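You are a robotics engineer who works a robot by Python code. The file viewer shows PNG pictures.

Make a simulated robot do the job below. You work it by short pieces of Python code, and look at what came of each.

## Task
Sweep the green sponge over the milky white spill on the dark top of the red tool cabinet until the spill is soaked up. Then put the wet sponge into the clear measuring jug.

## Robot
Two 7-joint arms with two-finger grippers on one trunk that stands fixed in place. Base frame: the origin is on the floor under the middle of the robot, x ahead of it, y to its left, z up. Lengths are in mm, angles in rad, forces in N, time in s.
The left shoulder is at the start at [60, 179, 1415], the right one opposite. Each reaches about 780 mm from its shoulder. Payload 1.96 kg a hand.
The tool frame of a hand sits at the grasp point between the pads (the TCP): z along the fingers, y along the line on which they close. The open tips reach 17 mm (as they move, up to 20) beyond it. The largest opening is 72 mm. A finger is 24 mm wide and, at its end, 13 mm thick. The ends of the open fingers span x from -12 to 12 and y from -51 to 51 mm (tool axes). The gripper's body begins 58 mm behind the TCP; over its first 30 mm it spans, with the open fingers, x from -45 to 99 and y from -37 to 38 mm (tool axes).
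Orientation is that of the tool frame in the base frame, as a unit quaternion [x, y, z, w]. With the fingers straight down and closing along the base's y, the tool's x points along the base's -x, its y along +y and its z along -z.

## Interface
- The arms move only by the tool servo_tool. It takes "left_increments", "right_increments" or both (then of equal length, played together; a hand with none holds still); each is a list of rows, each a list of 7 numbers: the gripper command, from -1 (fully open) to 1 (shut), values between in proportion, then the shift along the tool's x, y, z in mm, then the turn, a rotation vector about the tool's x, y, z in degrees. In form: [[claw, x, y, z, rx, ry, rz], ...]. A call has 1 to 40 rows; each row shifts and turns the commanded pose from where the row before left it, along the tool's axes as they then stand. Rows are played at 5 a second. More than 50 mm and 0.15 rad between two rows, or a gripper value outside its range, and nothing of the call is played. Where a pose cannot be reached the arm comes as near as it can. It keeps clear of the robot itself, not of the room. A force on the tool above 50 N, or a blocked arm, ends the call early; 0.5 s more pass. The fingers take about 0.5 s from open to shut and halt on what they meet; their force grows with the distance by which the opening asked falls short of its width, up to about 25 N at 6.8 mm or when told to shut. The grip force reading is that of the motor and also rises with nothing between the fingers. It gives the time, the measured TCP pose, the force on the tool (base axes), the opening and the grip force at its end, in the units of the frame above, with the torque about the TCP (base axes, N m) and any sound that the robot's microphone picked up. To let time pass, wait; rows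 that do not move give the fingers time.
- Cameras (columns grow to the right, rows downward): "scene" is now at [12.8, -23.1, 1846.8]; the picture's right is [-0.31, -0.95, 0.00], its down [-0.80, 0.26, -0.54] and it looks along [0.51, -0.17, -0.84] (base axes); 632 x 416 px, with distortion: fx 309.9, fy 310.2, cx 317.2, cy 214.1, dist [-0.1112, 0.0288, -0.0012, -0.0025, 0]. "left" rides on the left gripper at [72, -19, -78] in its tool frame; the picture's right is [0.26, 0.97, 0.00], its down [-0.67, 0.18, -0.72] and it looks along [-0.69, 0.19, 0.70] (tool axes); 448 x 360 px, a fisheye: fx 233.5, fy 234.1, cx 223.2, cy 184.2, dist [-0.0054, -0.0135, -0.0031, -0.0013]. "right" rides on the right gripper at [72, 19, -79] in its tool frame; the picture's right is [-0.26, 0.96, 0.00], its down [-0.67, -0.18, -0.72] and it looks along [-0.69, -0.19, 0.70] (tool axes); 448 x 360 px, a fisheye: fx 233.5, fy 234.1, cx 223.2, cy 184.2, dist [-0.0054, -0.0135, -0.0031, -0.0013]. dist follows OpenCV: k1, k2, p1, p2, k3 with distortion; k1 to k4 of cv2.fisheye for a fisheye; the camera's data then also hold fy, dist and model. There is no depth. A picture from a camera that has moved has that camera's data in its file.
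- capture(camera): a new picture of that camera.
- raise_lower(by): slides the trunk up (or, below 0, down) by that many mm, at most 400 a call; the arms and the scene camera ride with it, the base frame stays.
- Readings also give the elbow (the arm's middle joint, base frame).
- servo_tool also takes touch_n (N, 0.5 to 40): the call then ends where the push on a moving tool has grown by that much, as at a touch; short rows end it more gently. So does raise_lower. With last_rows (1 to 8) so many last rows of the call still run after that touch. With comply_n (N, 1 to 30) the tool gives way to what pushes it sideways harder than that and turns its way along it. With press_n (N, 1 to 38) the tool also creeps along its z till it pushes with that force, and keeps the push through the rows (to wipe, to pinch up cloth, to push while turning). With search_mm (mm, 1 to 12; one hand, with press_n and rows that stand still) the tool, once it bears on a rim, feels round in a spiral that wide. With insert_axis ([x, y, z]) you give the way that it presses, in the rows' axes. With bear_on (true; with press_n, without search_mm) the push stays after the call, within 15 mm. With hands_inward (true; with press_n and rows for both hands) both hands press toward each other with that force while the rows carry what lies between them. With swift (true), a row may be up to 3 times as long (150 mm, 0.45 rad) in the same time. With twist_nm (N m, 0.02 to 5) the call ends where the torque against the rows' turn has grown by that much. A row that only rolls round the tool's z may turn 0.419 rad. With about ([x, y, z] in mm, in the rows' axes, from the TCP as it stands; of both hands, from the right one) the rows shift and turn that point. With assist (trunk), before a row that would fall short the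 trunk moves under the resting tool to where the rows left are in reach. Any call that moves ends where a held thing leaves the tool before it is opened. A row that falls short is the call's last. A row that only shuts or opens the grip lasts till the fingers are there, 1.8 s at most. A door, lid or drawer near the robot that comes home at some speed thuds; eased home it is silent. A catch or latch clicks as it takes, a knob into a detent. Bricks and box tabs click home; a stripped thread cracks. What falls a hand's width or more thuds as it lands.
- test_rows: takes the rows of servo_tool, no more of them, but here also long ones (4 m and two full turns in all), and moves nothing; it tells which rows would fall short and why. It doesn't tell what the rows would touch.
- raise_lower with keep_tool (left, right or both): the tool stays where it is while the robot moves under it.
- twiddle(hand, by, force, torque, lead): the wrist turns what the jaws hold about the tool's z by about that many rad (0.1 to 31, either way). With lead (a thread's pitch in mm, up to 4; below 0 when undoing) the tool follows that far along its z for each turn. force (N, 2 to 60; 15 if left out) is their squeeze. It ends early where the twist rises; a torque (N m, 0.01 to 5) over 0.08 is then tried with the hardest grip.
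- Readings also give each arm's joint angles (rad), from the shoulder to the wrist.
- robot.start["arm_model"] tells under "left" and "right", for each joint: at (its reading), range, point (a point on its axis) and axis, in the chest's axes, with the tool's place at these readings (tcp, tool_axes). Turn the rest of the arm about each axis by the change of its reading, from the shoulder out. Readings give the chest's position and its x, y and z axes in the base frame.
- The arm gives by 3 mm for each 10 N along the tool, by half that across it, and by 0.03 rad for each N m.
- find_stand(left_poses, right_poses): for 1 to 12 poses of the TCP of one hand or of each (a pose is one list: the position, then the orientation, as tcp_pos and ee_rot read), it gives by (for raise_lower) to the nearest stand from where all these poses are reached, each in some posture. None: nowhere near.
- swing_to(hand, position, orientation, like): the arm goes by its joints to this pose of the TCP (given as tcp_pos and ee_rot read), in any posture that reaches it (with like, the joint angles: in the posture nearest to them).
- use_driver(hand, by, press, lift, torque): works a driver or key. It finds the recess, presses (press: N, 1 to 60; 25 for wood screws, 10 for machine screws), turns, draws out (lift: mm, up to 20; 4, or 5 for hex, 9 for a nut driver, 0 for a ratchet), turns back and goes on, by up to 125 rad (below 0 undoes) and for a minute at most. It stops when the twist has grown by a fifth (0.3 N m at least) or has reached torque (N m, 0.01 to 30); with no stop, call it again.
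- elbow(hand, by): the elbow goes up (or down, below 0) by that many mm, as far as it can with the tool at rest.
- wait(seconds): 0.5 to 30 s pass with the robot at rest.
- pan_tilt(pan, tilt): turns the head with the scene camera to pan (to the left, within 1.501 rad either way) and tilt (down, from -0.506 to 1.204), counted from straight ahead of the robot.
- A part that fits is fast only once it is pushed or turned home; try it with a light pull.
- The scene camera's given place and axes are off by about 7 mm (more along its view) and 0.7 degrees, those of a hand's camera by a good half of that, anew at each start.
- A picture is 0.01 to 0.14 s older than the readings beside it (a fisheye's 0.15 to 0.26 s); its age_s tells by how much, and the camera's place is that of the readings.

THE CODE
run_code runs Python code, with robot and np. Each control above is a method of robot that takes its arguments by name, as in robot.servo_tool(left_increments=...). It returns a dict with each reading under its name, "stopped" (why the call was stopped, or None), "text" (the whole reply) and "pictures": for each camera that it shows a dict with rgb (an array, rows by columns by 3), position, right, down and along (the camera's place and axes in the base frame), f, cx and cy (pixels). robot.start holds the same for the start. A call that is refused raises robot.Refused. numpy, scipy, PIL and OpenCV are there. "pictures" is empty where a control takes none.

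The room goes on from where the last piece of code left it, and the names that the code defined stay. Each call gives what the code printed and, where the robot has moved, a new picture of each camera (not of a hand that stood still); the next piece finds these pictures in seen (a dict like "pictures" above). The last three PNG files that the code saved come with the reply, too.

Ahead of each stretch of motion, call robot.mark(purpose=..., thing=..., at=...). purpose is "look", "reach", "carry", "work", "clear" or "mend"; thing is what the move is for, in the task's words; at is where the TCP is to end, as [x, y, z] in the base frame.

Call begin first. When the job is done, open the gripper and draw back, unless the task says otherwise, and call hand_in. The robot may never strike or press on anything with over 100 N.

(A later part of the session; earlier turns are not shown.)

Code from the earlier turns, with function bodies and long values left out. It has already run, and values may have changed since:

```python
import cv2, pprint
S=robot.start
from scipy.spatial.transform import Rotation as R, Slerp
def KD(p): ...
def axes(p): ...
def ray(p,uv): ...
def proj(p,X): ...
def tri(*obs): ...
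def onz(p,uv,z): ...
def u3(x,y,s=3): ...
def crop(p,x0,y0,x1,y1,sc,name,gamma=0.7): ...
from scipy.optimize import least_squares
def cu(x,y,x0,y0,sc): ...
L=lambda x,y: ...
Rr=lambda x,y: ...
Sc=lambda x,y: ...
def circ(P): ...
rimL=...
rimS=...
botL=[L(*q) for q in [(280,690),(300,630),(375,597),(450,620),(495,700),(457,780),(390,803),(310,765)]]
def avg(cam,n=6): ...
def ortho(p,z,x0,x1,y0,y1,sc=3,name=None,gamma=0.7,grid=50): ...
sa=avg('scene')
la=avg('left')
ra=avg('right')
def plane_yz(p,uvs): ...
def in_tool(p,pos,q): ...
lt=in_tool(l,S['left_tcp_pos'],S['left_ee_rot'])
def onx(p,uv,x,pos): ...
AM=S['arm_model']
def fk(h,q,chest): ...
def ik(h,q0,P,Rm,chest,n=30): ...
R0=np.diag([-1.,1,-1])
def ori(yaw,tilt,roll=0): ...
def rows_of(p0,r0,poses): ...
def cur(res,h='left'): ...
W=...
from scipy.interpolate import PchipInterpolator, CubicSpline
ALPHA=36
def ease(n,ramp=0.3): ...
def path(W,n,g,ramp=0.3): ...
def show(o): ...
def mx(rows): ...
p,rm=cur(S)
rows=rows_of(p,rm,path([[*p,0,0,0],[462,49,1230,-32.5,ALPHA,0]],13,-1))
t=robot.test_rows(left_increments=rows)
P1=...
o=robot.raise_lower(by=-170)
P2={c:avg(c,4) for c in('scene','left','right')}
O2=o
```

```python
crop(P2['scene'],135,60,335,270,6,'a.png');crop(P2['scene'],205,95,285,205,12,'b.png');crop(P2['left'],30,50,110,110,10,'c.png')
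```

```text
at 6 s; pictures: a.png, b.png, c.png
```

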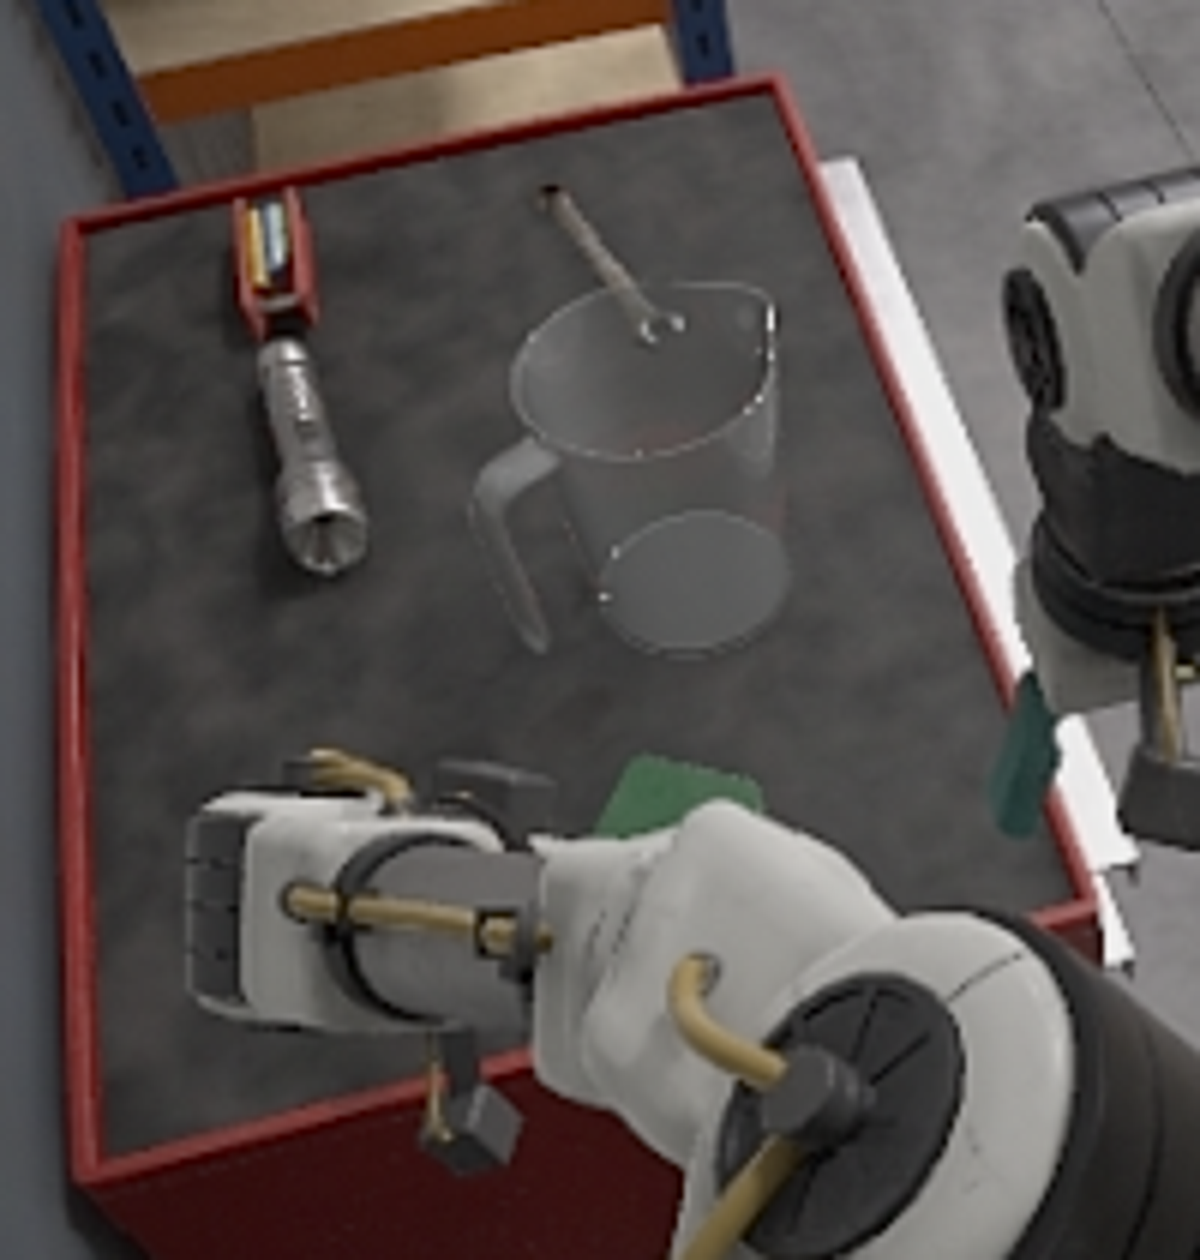

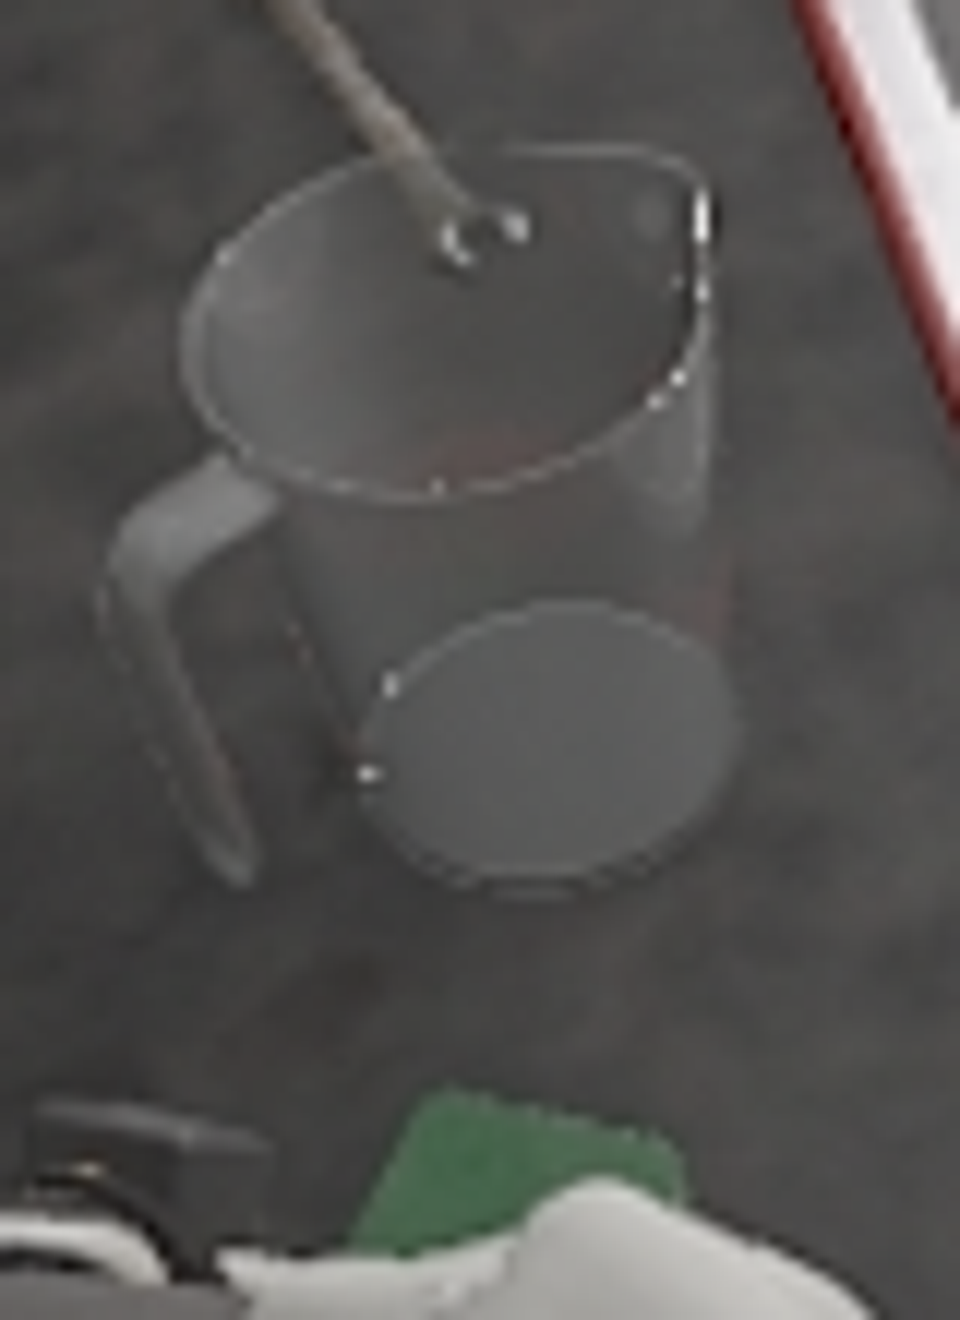

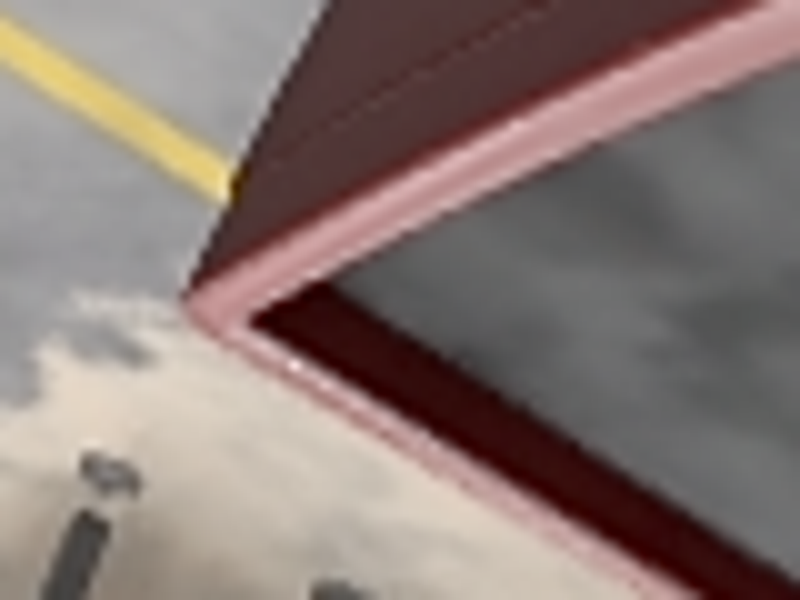

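```python
from scipy.spatial import ConvexHull
V={'l0':('left',la),'r0':('right',ra),'s0':('scene',sa),'l1':('left',P1['left']),'l2':('left',P2['left']),'r2':('right',P2['right']),'s2':('scene',P2['scene'])}
L1=lambda x,y:cu(x,y,170,0,6);L2=lambda x,y:cu(x,y,100,0,5);R2=lambda x,y:cu(x,y,200,0,5);S2=lambda x,y:cu(x,y,135,60,6);S2b=lambda x,y:cu(x,y,205,95,12)
PT={'NR':{'l0':L(97,72),'r0':u3(682,205),'s0':Sc(928,1037),'r2':R2(143,527),'l2':cu(220,313,30,50,10),'s2':S2(1090,908)},
'NL':{'l0':u3(698,159),'r0':Rr(1150,10),'s2':S2(90,1174)},
'FR':{'s0':u3(807,325),'s2':S2(777,80),'l0':u3(272,579),'l1':L1(415,865)},
'FL':{'l0':u3(567,630),'r0':Rr(868,1338),'l1':L1(1178,912),'l2':L2(1325,1012),'r2':R2(942,1265),'s2':S2(70,222)}}
RIM={'l0':rimL[:-1],'s0':rimS[:4]+rimS[5:],'s2':[S2b(*q) for q in[(222,260),(290,195),(360,163),(187,350),(210,425),(300,483),(437,492),(560,462),(655,402),(680,375)]],'l1':[L1(*q) for q in[(260,712),(360,705),(470,725),(560,760),(610,820),(550,865)]]}
BOT={'l0':botL[:3]+botL[6:],'s2':[S2b(*q) for q in[(362,760),(392,683),(470,620),(570,600),(680,633),(738,725),(700,810),(620,862),(520,880),(420,850)]],'l1':[L1(*q) for q in[(313,385),(365,323),(457,312),(550,350),(597,410),(563,463),(480,482),(400,466),(340,430)]],'l2':[L2(*q) for q in[(524,722),(560,700),(640,695),(740,715),(808,760),(750,790),(660,783),(570,760)]]}
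def contour(f,thr,seed,up=6):
    g=cv2.resize(f.astype(np.float32),None,fx=up,fy=up,interpolation=cv2.INTER_CUBIC); m=(g>thr).astype(np.uint8)
    n,lab=cv2.connectedComponents(m); m=(lab==lab[int(seed[1]*up),int(seed[0]*up)]).astype(np.uint8)
    c=max(cv2.findContours(m,cv2.RETR_EXTERNAL,cv2.CHAIN_APPROX_NONE)[0],key=len)[:,0,:]; c=(c+.5)/up-.5
    return c[np.linspace(0,len(c)-1,50).astype(int)]
SP={}
for k,seed in {'l0':(176,87),'r0':(367,100),'l1':(350,18),'l2':(372,116)}.items():
    g=V[k][1]['rgb'].mean(2); c=contour(g,(g[seed[1],seed[0]]+40)/2-8,seed); SP[k]=c[c[:,1]>1.5]
SG={'l2':[L2(*q) for q in[(473,215),(455,280),(425,380),(412,490),(399,590),(450,622),(560,645),(670,669),(735,635),(800,560),(860,490),(882,400),(886,325),(840,283),(700,240),(560,202)]],
'l1':[L1(*q) for q in[(248,15),(236,60),(290,100),(380,124),(460,145),(530,110),(575,25)]],
'l0':[L(*q) for q in[(480,178),(430,245),(375,318),(390,378),(455,430),(510,420),(570,345),(625,280),(635,195),(570,150)]],
'r2':[R2(*q) for q in[(705,510),(665,585),(620,665),(660,775),(730,797),(795,765),(850,685),(885,637),(780,490),(840,527)]],
'r0':[Rr(*q) for q in[(340,140),(295,225),(245,330),(310,440),(400,480),(475,455),(535,350),(590,250),(560,175),(470,125)]],
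's2':[S2b(*q) for q in[(365,1220),(410,1130),(500,1097),(630,1130)]]}
def adj(p,e):
    o=dict(p); A=axes(p); o['position']=np.array(p['position'],float)+e[:3]@A; A2=R.from_rotvec(e[3:],degrees=True).as_matrix()@A; o['right'],o['down'],o['along']=A2; return o
def rbox(Ls,Ws,H,rc=5):
    a=np.linspace(0,np.pi/2,5);P=[]
    for i,(sx,sy) in enumerate([(1,1),(-1,1),(-1,-1),(1,-1)]):
        for z,d in((0,1.2),(-1.2,0),(-H+1.2,0),(-H,1.2)):
            P.append(np.c_[sx*(Ls/2-rc+(rc-d)*np.cos(a)),sy*(Ws/2-rc+(rc-d)*np.sin(a)),np.full(5,z)])
    return np.vstack(P)
def sil(p,X,uv):
    h=ConvexHull(proj(p,X)); return (np.array(uv)@h.equations[:,:2].T+h.equations[:,2]).max(1)
def sil(p,X,uv):
    # silhouette distance on a tangent plane, in pixels
    c=X.mean(0)-p['position'];c/=np.linalg.norm(c);a=np.cross(c,[0.3,0.1,1]);a/=np.linalg.norm(a);B=np.array([a,np.cross(c,a),c])
    q=(X-p['position'])@B.T; d=np.atleast_2d(ray(p,uv))@B.T; h=ConvexHull(q[:,:2]/q[:,2:])
    return p['f']*((d[:,:2]/d[:,2:])@h.equations[:,:2].T+h.equations[:,2]).max(1)
def ring(x,y,z,r): a=np.linspace(0,2*np.pi,90,endpoint=False); return np.c_[x+r*np.cos(a),y+r*np.sin(a),np.full(90,z)]
X0={'left':np.zeros(6),'right':np.zeros(6),'scene':np.zeros(6),**{k:np.zeros(6) for k in V},'NR':[450,-170],'NL':[450,285],'FR':[1125,-170],'FL':[1125,285],'zl':[955],'zt':[943],'sg':[523,10,-32.5,96,63,978],'jug':[712,-33,1105,59,47,3],'sp':np.r_[45,np.zeros(14)]}
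def pack(X): return np.concatenate([np.array(v,float) for v in X.values()])
def unpack(x):
    o={};i=0
    for k,v in X0.items(): o[k]=x[i:i+len(v)];i+=len(v)
    return o
def spr(c,a): return c[0]+sum(c[2*i-1]*np.cos(i*a)+c[2*i]*np.sin(i*a) for i in range(1,8))
def resid(x,split=False):
    X=unpack(x); C={k:adj(p,X[c]+X[k]) for k,(c,p) in V.items()}; o={}
    o['prior']=np.r_[X['left']/[2.5,2.5,2.5,.3,.3,.3],X['right']/[2.5,2.5,2.5,.3,.3,.3],X['scene']/[5,5,7,.5,.5,.5],np.concatenate([X[k]/[.7,.7,.7,.08,.08,.08] for k in V])]
    o['pt']=np.concatenate([proj(C[k],[*X[n],X['zl'][0]])[0]-uv for n,d in PT.items() for k,uv in d.items()])/0.6
    j=X['jug'];zt=X['zt'][0]
    o['rim']=np.concatenate([sil(C[k],ring(*j[:4]),uv) for k,uv in RIM.items()])/0.9
    o['bot']=np.concatenate([sil(C[k],ring(j[0],j[1],zt+j[5],j[4]),uv) for k,uv in BOT.items()])/0.9
    g=X['sg'];B=R.from_euler('z',g[2],degrees=True).apply(rbox(g[3],g[4],g[5]-zt))+[g[0],g[1],g[5]]
    o['sg']=np.concatenate([sil(C[k],B,uv) for k,uv in SG.items()])/0.6
    rr=[]
    for k,uv in SP.items():
        Q=onz(C[k],uv,zt+1)[:,:2]-[590,155]; rr.append(np.linalg.norm(Q,axis=1)-spr(X['sp'],np.arctan2(Q[:,1],Q[:,0])))
    o['sp']=np.concatenate(rr)/2.5
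    return o if split else np.concatenate(list(o.values()))
sol=least_squares(resid,pack(X0),loss='soft_l1',x_scale='jac',max_nfev=40); X=unpack(sol.x); sd=unpack(np.sqrt(np.diag(np.linalg.inv(sol.jac.T@sol.jac))))
for k in X: print(k,X[k].round(2).tolist(),'+-',sd[k].round(1).tolist() if k!='sp' else '')
print({k:round(float(np.sqrt((v**2).mean())),2) for k,v in resid(sol.x,True).items()})
a=np.linspace(0,2*np.pi,120);SPILL=np.c_[590+spr(X['sp'],a)*np.cos(a),155+spr(X['sp'],a)*np.sin(a)];print(SPILL.min(0),SPILL.max(0))
CAL={c:X[c].copy() for c in('left','right','scene')}; C={k:adj(p,X[c]+X[k]) for k,(c,p) in V.items()}
print('handle end',tri((C['s2'],S2b(238,880)),(C['r2'],R2(805,938)),(C['l1'],L1(690,362)),(C['l2'],L2(893,793))))
print('handle knee',tri((C['s2'],S2b(138,560)),(C['r0'],Rr(668,925)),(C['l1'],L1(680,670))))
```

```text
left [-1.02, -2.3, 0.19, -0.0, 0.0, -0.3] +- [2.0, 2.7, 1.7, 0.1, 0.2, 0.1]
right [2.81, 4.57, 1.42, 0.12, -0.3, -0.5] +- [2.6, 2.7, 2.2, 0.2, 0.3, 0.3]
scene [-1.48, 0.01, 1.31, 0.44, -0.39, 0.01] +- [3.8, 3.8, 4.0, 0.2, 0.2, 0.2]
l0 [0.02, -0.05, -0.11, -0.02, -0.01, -0.02] +- [0.7, 0.7, 0.7, 0.1, 0.1, 0.1]
r0 [0.08, 0.41, -0.07, 0.03, -0.05, -0.02] +- [0.7, 0.8, 0.7, 0.1, 0.1, 0.1]
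s0 [0.05, 0.01, -0.07, -0.01, -0.01, -0.01] +- [0.7, 0.7, 0.7, 0.1, 0.1, 0.1]
l1 [0.02, -0.06, 0.1, 0.03, 0.0, -0.0] +- [0.6, 0.6, 0.6, 0.1, 0.1, 0.1]
l2 [-0.12, -0.02, 0.03, -0.0, 0.01, 0.0] +- [0.6, 0.6, 0.6, 0.1, 0.1, 0.1]
r2 [0.06, -0.19, 0.18, -0.02, 0.03, -0.0] +- [0.7, 0.7, 0.7, 0.1, 0.1, 0.1]
s2 [-0.08, -0.01, 0.09, 0.01, 0.01, 0.01] +- [0.7, 0.7, 0.7, 0.1, 0.1, 0.1]
NR [446.75, -165.2] +- [1.9, 2.6]
NL [449.31, 282.14] +- [2.4, 2.8]
FR [1118.06, -169.85] +- [5.9, 4.0]
FL [1118.82, 281.38] +- [5.5, 3.9]
zl [965.87] +- [2.9]
zt [956.96] +- [2.8]
sg [521.69, 13.05, -32.76, 94.58, 64.11, 989.25] +- [1.9, 2.2, 0.4, 0.9, 0.5, 2.7]
jug [702.08, -35.11, 1103.23, 59.25, 46.05, 5.23] +- [2.6, 2.6, 2.7, 0.7, 0.6, 1.2]
sp [44.84, -2.85, 1.84, 2.74, 2.58, 0.32, 1.26, -1.3, -0.07, -0.1, -0.49, -0.62, 0.9, 0.56, 0.04] +- 
{'prior': 0.48, 'pt': 0.66, 'rim': 0.37, 'bot': 0.7, 'sg': 0.63, 'sp': 0.24}
[541.2 111.5] [635.4 196.8]
handle end (array([655.8,  46.9, 988. ]), [0.9, 1.4, 1.4, 0.7])
handle knee (array([ 664.4,   46.5, 1084.1]), [2.2, 1.3, 1.3])
at 6 s; pictures: none, as the robot has not moved
```

```python
YAW=-32.8; u=np.array([np.cos(np.radians(YAW)),np.sin(np.radians(YAW)),0])
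G=np.array([521.7,13,988])-14*u; PRE=G-8*u+[0,0,17]
p,rm=cur(O2)
rows=rows_of(p,rm,path([[*p,-32.5,ALPHA,0],[*PRE,YAW,ALPHA,0]],6,-1)); print(mx(rows),PRE)
robot.mark(purpose='reach',thing='green sponge',at=G.tolist())
o=robot.servo_tool(left_increments=rows); show(o); O3=o
P3={c:avg(c,4) for c in('left','right')}
crop(P3['left'],60,20,400,300,4,'a.png');crop(P3['right'],280,50,448,200,7,'b.png')
```

```text
(np.float64(17.10911414146436), np.float64(0.16016490183397594)) [ 503.2   24.9 1005. ]
stopped None t 7.8
  left_tcp_pos [505.3, 23.3, 1005.3]
  left_ee_rot [0.269, 0.913, -0.087, 0.295]
  left_wrist_force [-0.3, 0.3, 0.6]
  left_torque [0.02, 0.0, -0.02]
  left_gripper_width 71.9
  left_grasp_force 0.0
  left_joint angles [-1.208, 1.215, -1.086, 2.011, -0.956, -0.929, 1.447]
  left_elbow [180.4, -51.2, 1324.1]
  right_tcp_pos [370.3, -158.0, 1175.7]
  chest position [2.1, -0.2, 1245.6]
at 8 s; pictures: scene, left, a.png, b.png
```

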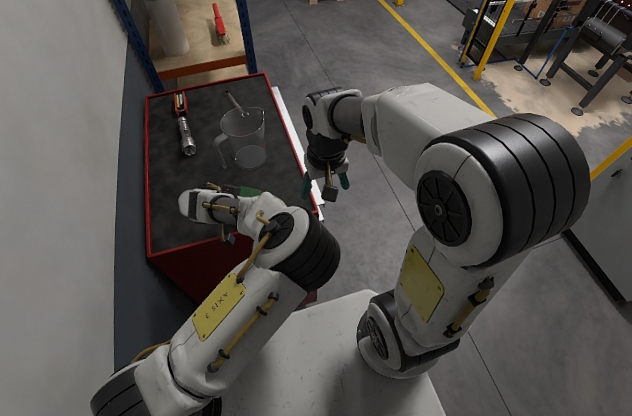

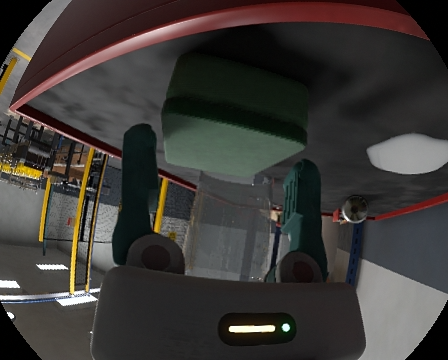

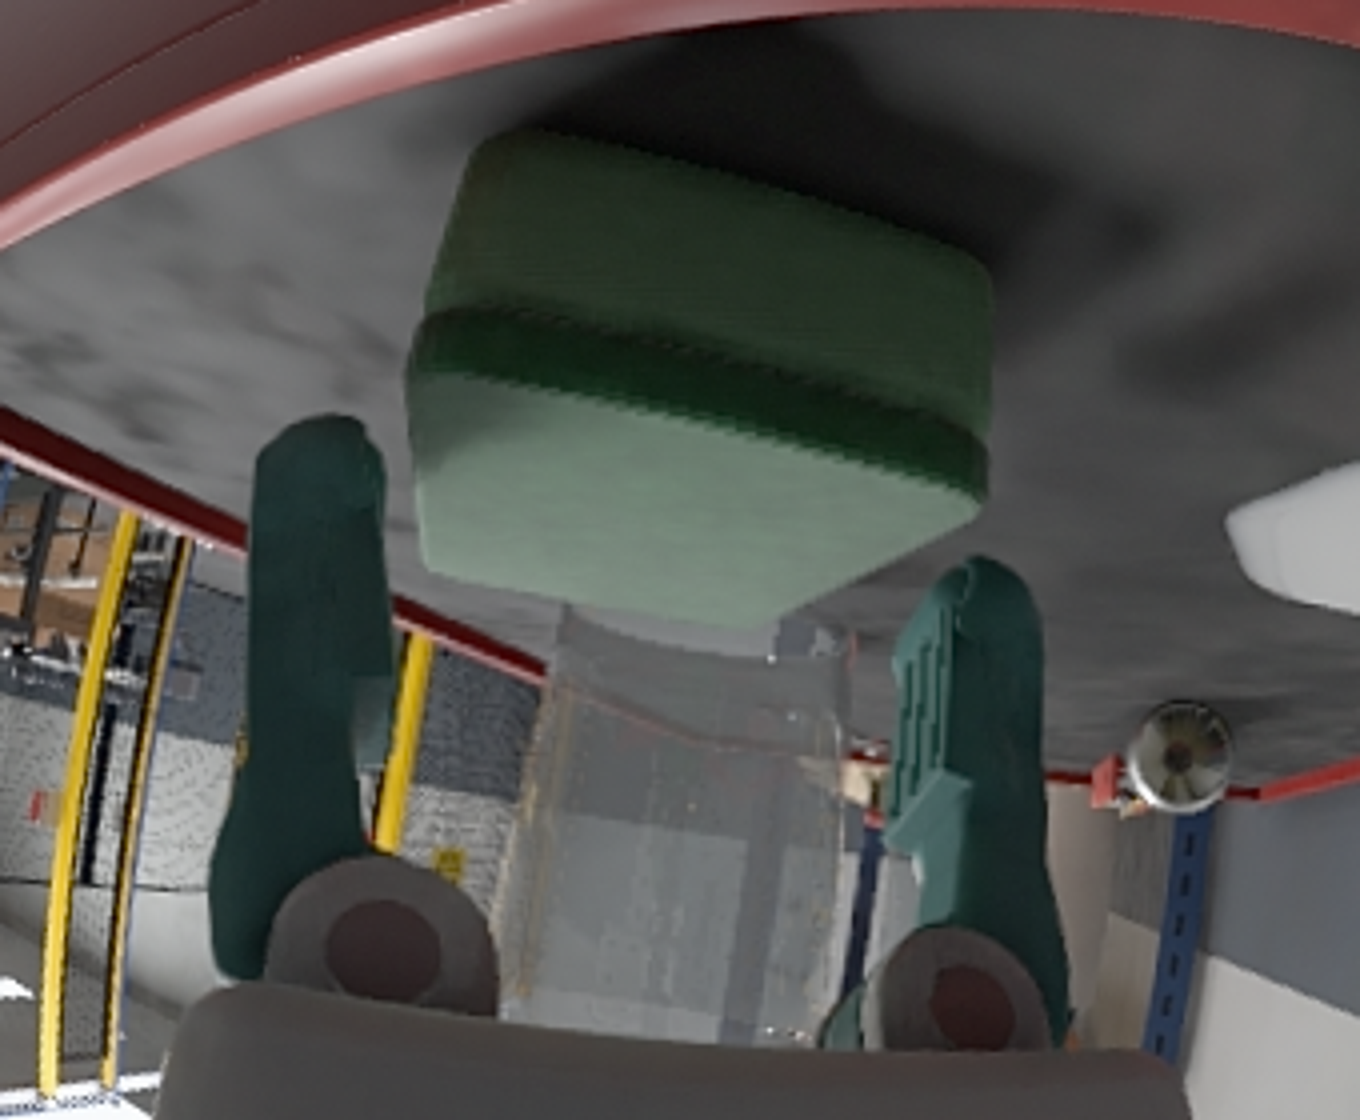

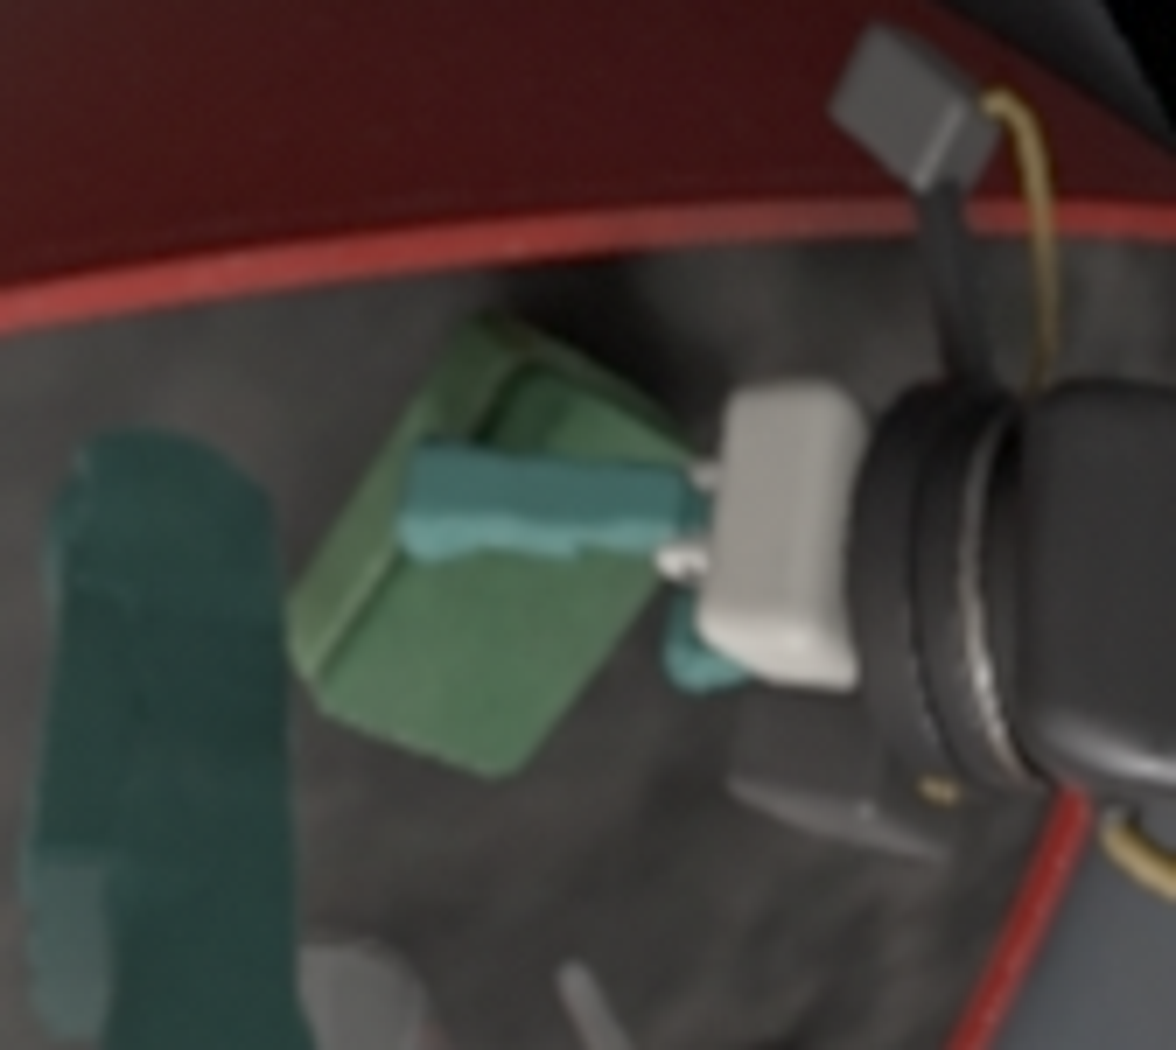

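```python
L3=lambda x,y:cu(x,y,60,20,4);R3=lambda x,y:cu(x,y,280,50,7)
V['l3']=('left',P3['left']); X0={k:v for k,v in X.items()}; X0['l3']=np.zeros(6)
SG['l3']=[L3(*q) for q in[(463,170),(440,250),(406,370),(414,470),(422,550),(480,586),(600,608),(720,627),(810,602),(900,556),(965,523),(990,430),(992,310),(930,238),(750,181),(560,131)]]
sol=least_squares(resid,pack(X0),loss='soft_l1',x_scale='jac',max_nfev=30); X=unpack(sol.x)
for k in('left','right','scene','l3','zl','zt','sg','jug'): print(k,X[k].round(2).tolist())
CAL={c:X[c].copy() for c in('left','right','scene')}; C={k:adj(p,X[c]+X[k]) for k,(c,p) in V.items()}
p,rm=cur(O3); g=X['sg']; print('sponge top centre in tool',rm.T@(np.array([g[0],g[1],g[5]])-p))
lt=in_tool(C['l3'],O3['left_tcp_pos'],O3['left_ee_rot']); print(lt['position'])
for x in(10,14,18): print([onx(lt,L3(*q),x,lt['position']) for q in[(383,948),(973,1010)]])
rt=in_tool(adj(P3['right'],CAL['right']),O3['left_tcp_pos'],O3['left_ee_rot']); st=in_tool(C['s2'],O2['left_tcp_pos'],O2['left_ee_rot'])
print('block corner',tri((rt,R3(735,785)),(st,S2(552,785))), tri((rt,R3(945,850)),(st,S2(440,768))),tri((rt,R3(865,810)),(st,S2(515,775))))
```

```text
left [-0.45, -2.78, 0.18, 0.1, 0.08, -0.2]
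right [1.71, 5.03, 1.97, 0.15, -0.27, -0.51]
scene [-1.21, 0.49, 0.36, 0.35, -0.44, -0.0]
l3 [0.83, 0.22, -2.49, 0.01, -0.02, -0.0]
zl [965.29]
zt [955.57]
sg [523.0, 11.95, -32.84, 94.41, 64.2, 988.43]
jug [703.8, -36.31, 1102.81, 59.52, 46.22, 6.0]
sponge top centre in tool [-7.2  0.1 26. ]
[ 76.5 -19.3 -79. ]
[array([ 10. , -22.9, -48.4]), array([ 10. ,  28. , -48.8])]
[array([ 14. , -22.7, -50.2]), array([ 14. ,  25.2, -50.6])]
[array([ 18. , -22.4, -52.1]), array([ 18. ,  22.3, -52.4])]
block corner (array([-44.2, -16. , -60.8]), [0.2, 0.2]) (array([-43.8,  12.4, -91.7]), [0.2, 0.2]) (array([-45.6, -15.8, -91.2]), [1.5, 1.5])
at 8 s; pictures: none, as the robot has not moved
```

```python
p,rm=cur(O3); d=7*u+np.array([0,0,-19.])
rows=rows_of(p,rm,[(p+d*t,rm,-1) for t in(0.22,0.45,0.68,0.86,1.0)])
robot.mark(purpose='reach',thing='green sponge',at=(p+d).tolist())
o=robot.servo_tool(left_increments=rows,touch_n=2.5); show(o)
if o['left_tcp_pos'][2]<995:
    o=robot.servo_tool(left_increments=[[1,0,0,0,0,0,0]]); show(o)
O4=o; P4={c:avg(c,4) for c in('left','right')}
crop(P4['left'],60,20,400,300,4,'a.png');crop(P4['right'],280,50,448,200,7,'b.png')
```

```text
stopped None t 9.2
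  left_tcp_pos [509.4, 21.0, 985.0]
  left_ee_rot [0.269, 0.913, -0.088, 0.295]
  left_wrist_force [-0.9, -0.1, 2.1]
  left_torque [-0.06, 0.03, 0.01]
  left_gripper_width 71.9
  left_grasp_force 0.1
  left_joint angles [-1.178, 1.258, -1.044, 1.962, -0.915, -0.911, 1.433]
  left_elbow [188.1, -49.6, 1311.4]
  right_tcp_pos [370.2, -158.0, 1175.6]
  chest position [1.8, -0.2, 1245.6]
stopped None t 13.4
  left_tcp_pos [510.5, 20.6, 986.9]
  left_ee_rot [0.269, 0.912, -0.087, 0.296]
  left_wrist_force [-0.3, -0.6, 3.4]
  left_torque [-0.02, 0.01, 0.02]
  left_gripper_width 17.1
  left_grasp_force 22.3
  left_joint angles [-1.175, 1.251, -1.04, 1.96, -0.918, -0.904, 1.431]
  left_elbow [189.7, -52.7, 1312.0]
  right_tcp_pos [370.1, -158.1, 1175.6]
  chest position [1.6, -0.3, 1245.6]
at 13 s; pictures: scene, left, a.png, b.png
```

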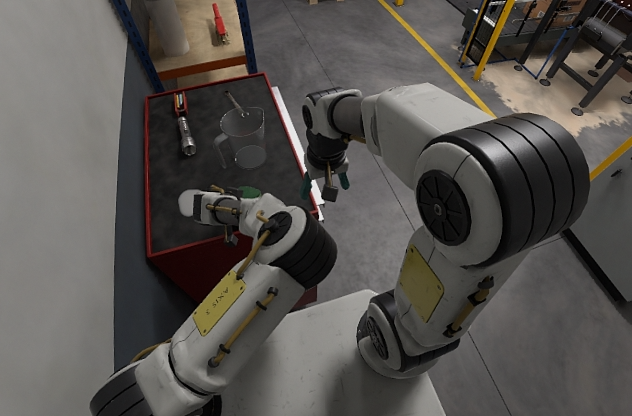

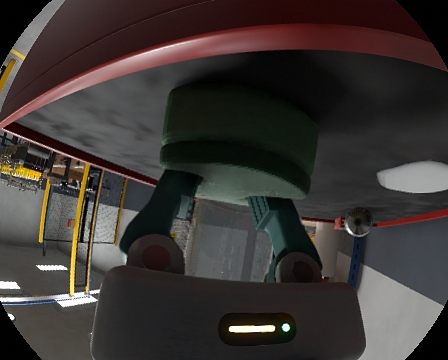

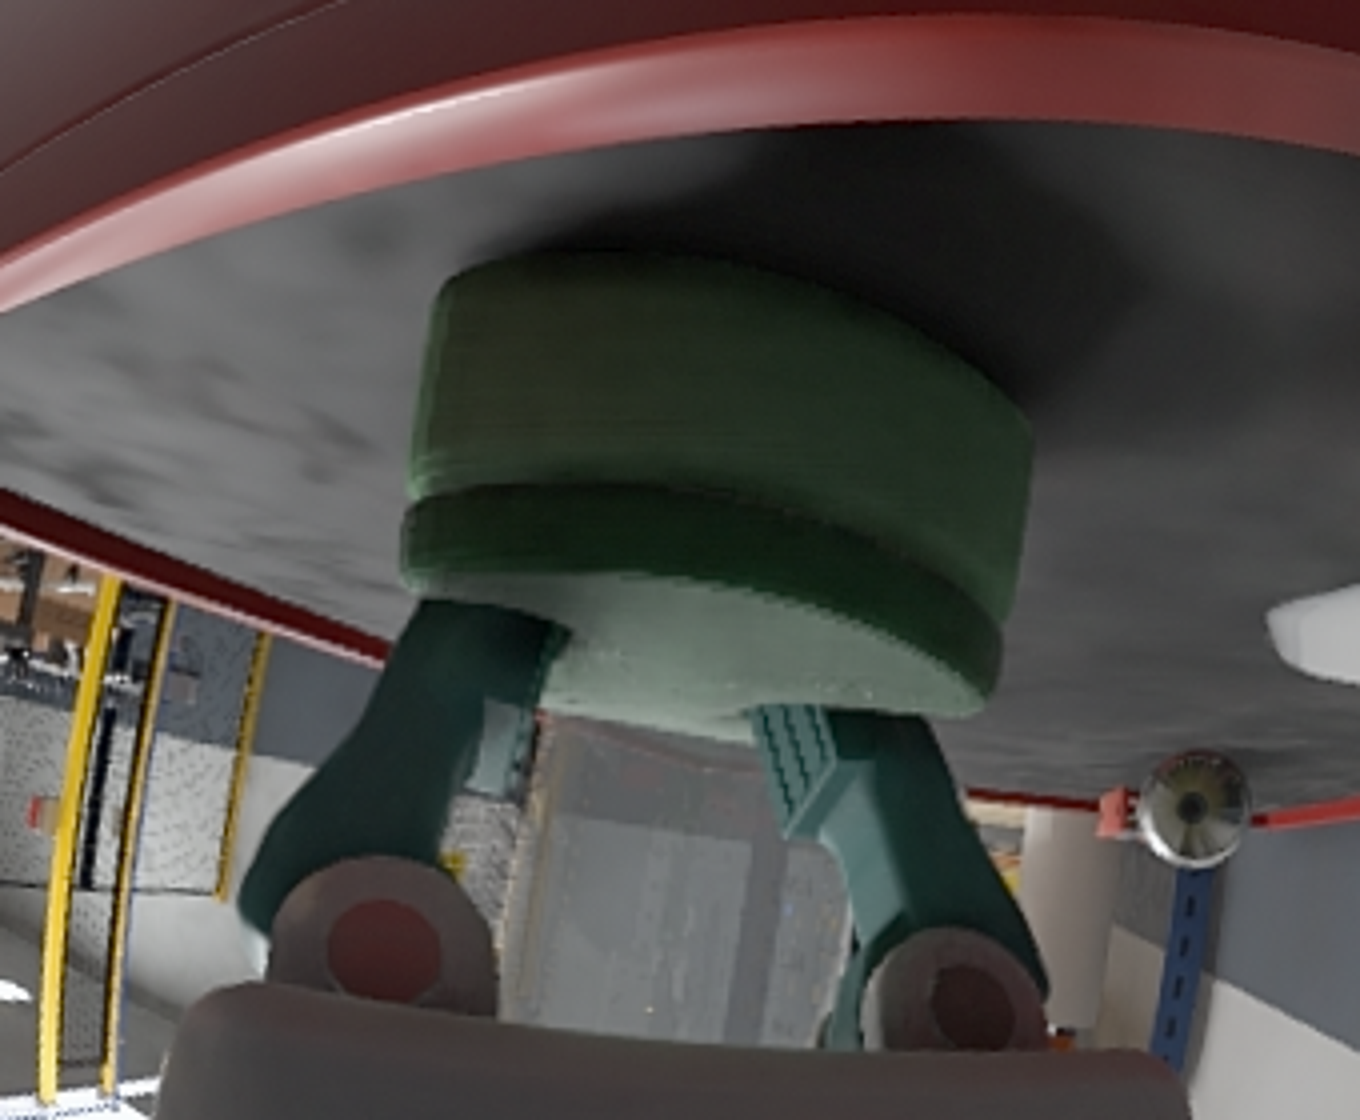

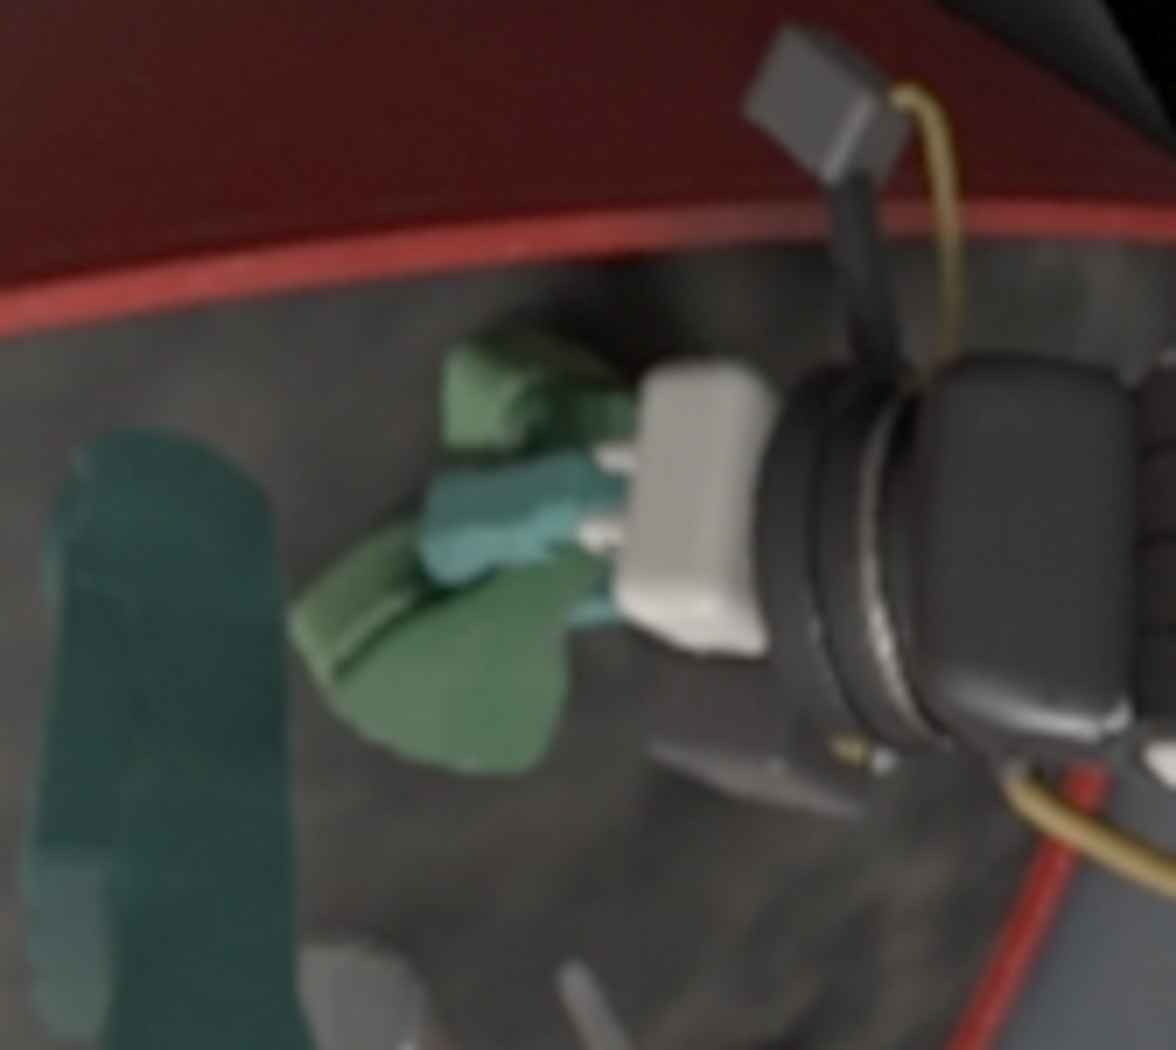

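```python
GR=1-2*42/72
robot.mark(purpose='reach',thing='green sponge',at=list(O4['left_tcp_pos']))
o=robot.servo_tool(left_increments=[[GR,0,0,0,0,0,0]]); show(o)
O5=o; P5={c:avg(c,4) for c in('left','right')}
crop(P5['left'],60,20,400,300,4,'a.png');crop(P5['right'],280,50,448,200,7,'b.png')
```

```text
stopped None t 14.2
  left_tcp_pos [510.1, 21.1, 987.0]
  left_ee_rot [0.269, 0.913, -0.087, 0.295]
  left_wrist_force [-0.4, -0.5, 3.4]
  left_torque [0.02, 0.03, 0.0]
  left_gripper_width 43.5
  left_grasp_force 4.2
  left_joint angles [-1.173, 1.251, -1.04, 1.958, -0.922, -0.906, 1.431]
  left_elbow [189.7, -52.7, 1312.0]
  right_tcp_pos [370.3, -157.8, 1175.5]
  chest position [1.7, -0.0, 1245.6]
at 14 s; pictures: scene, left, a.png, b.png
```

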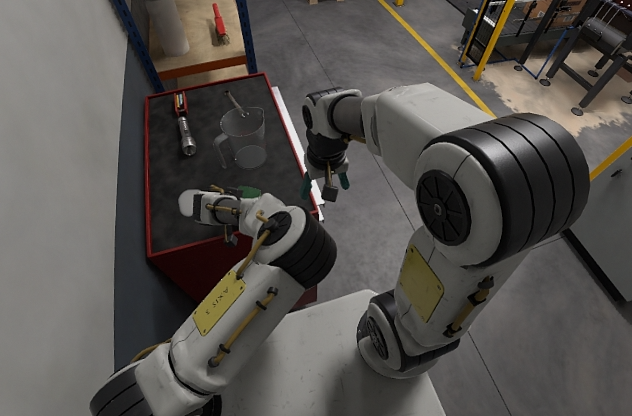

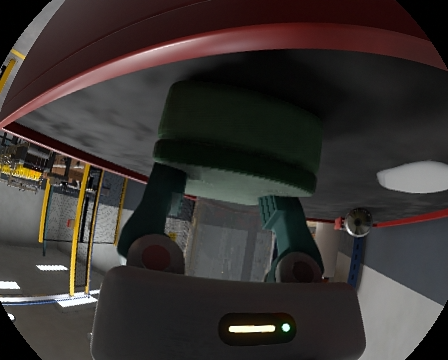

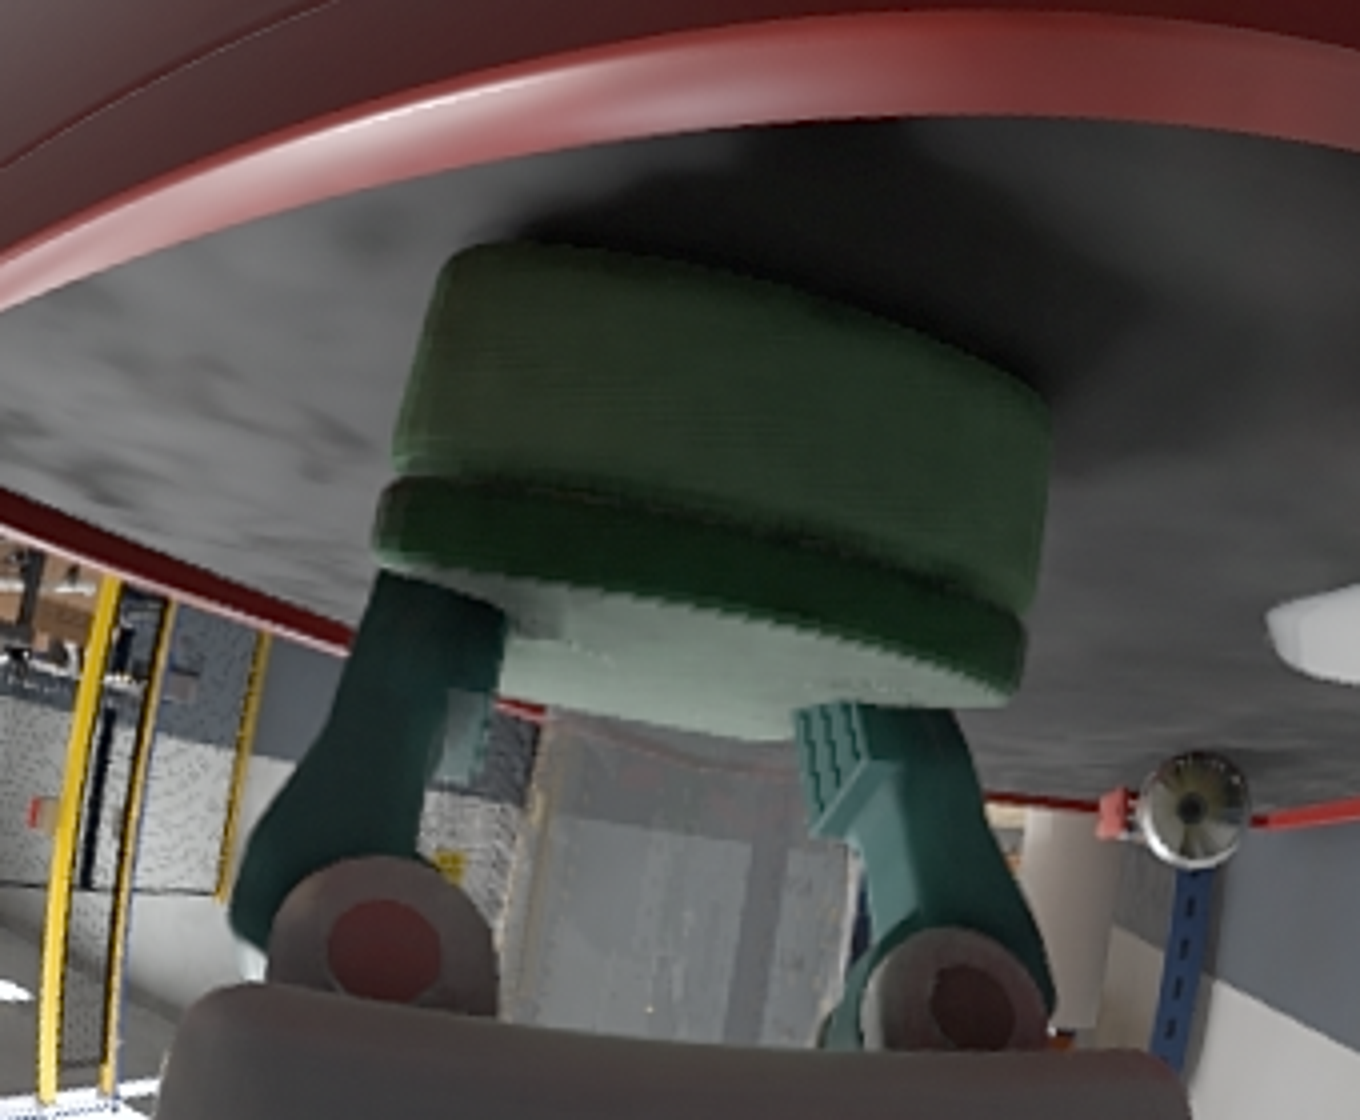

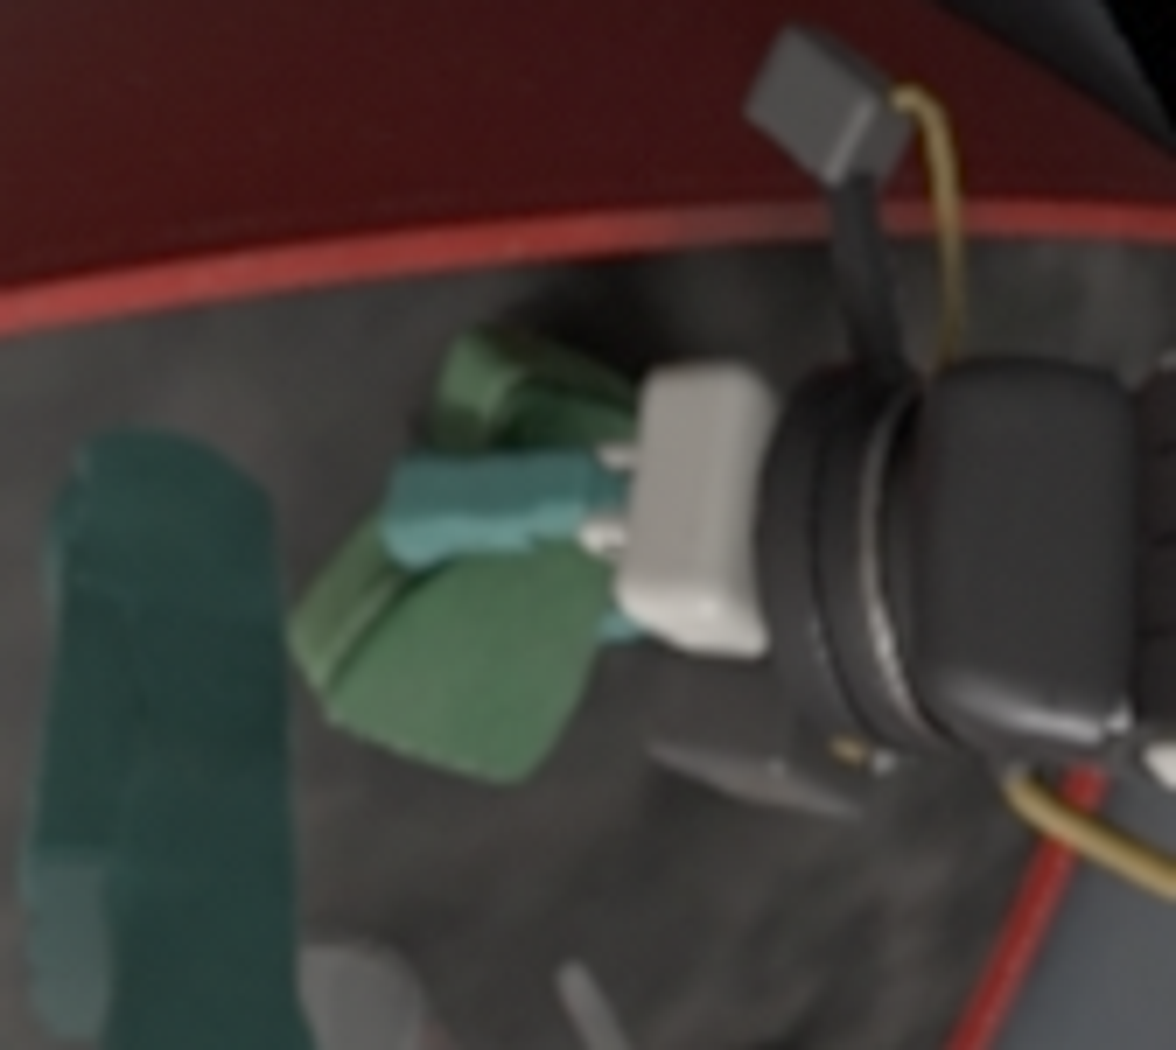

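```python
GR=1-2*37/72
p,rm=cur(O5)
W=[[*p,YAW,ALPHA,0],[p[0]+3,p[1]+5,1003,YAW+3,ALPHA,0],[535,56,1010,-15,ALPHA,0],[557,82,1001,-1,ALPHA,0],[559,85,987.5,0,ALPHA,0]]
rows=rows_of(p,rm,path(W,11,GR)); print(mx(rows))
t=robot.test_rows(left_increments=rows); print(t['text'])
if 'every row' in t['text']:
    robot.mark(purpose='carry',thing='green sponge',at=[559,85,987.5])
    o=robot.servo_tool(left_increments=rows); show(o)
    O6=o; P6={c:avg(c,4) for c in('left','right')}
    crop(P6['left'],60,20,400,300,4,'a.png');crop(P6['right'],280,50,448,200,7,'b.png')
```

```text
(np.float64(12.724218060189507), np.float64(5.29909401252173))
every row is in reach
stopped None t 16.9
  left_tcp_pos [559.2, 84.8, 988.4]
  left_ee_rot [0.002, 0.951, 0.0, 0.309]
  left_wrist_force [-0.4, -0.3, 2.2]
  left_torque [-0.03, -0.01, 0.02]
  left_gripper_width 36.8
  left_grasp_force 6.9
  left_joint angles [-1.065, 1.255, -1.011, 1.829, -1.065, -0.545, 1.988]
  left_elbow [211.1, -38.2, 1312.9]
  right_tcp_pos [370.1, -158.0, 1175.5]
  chest position [2.0, -1.2, 1244.4]
at 17 s; pictures: scene, left, a.png, b.png
```

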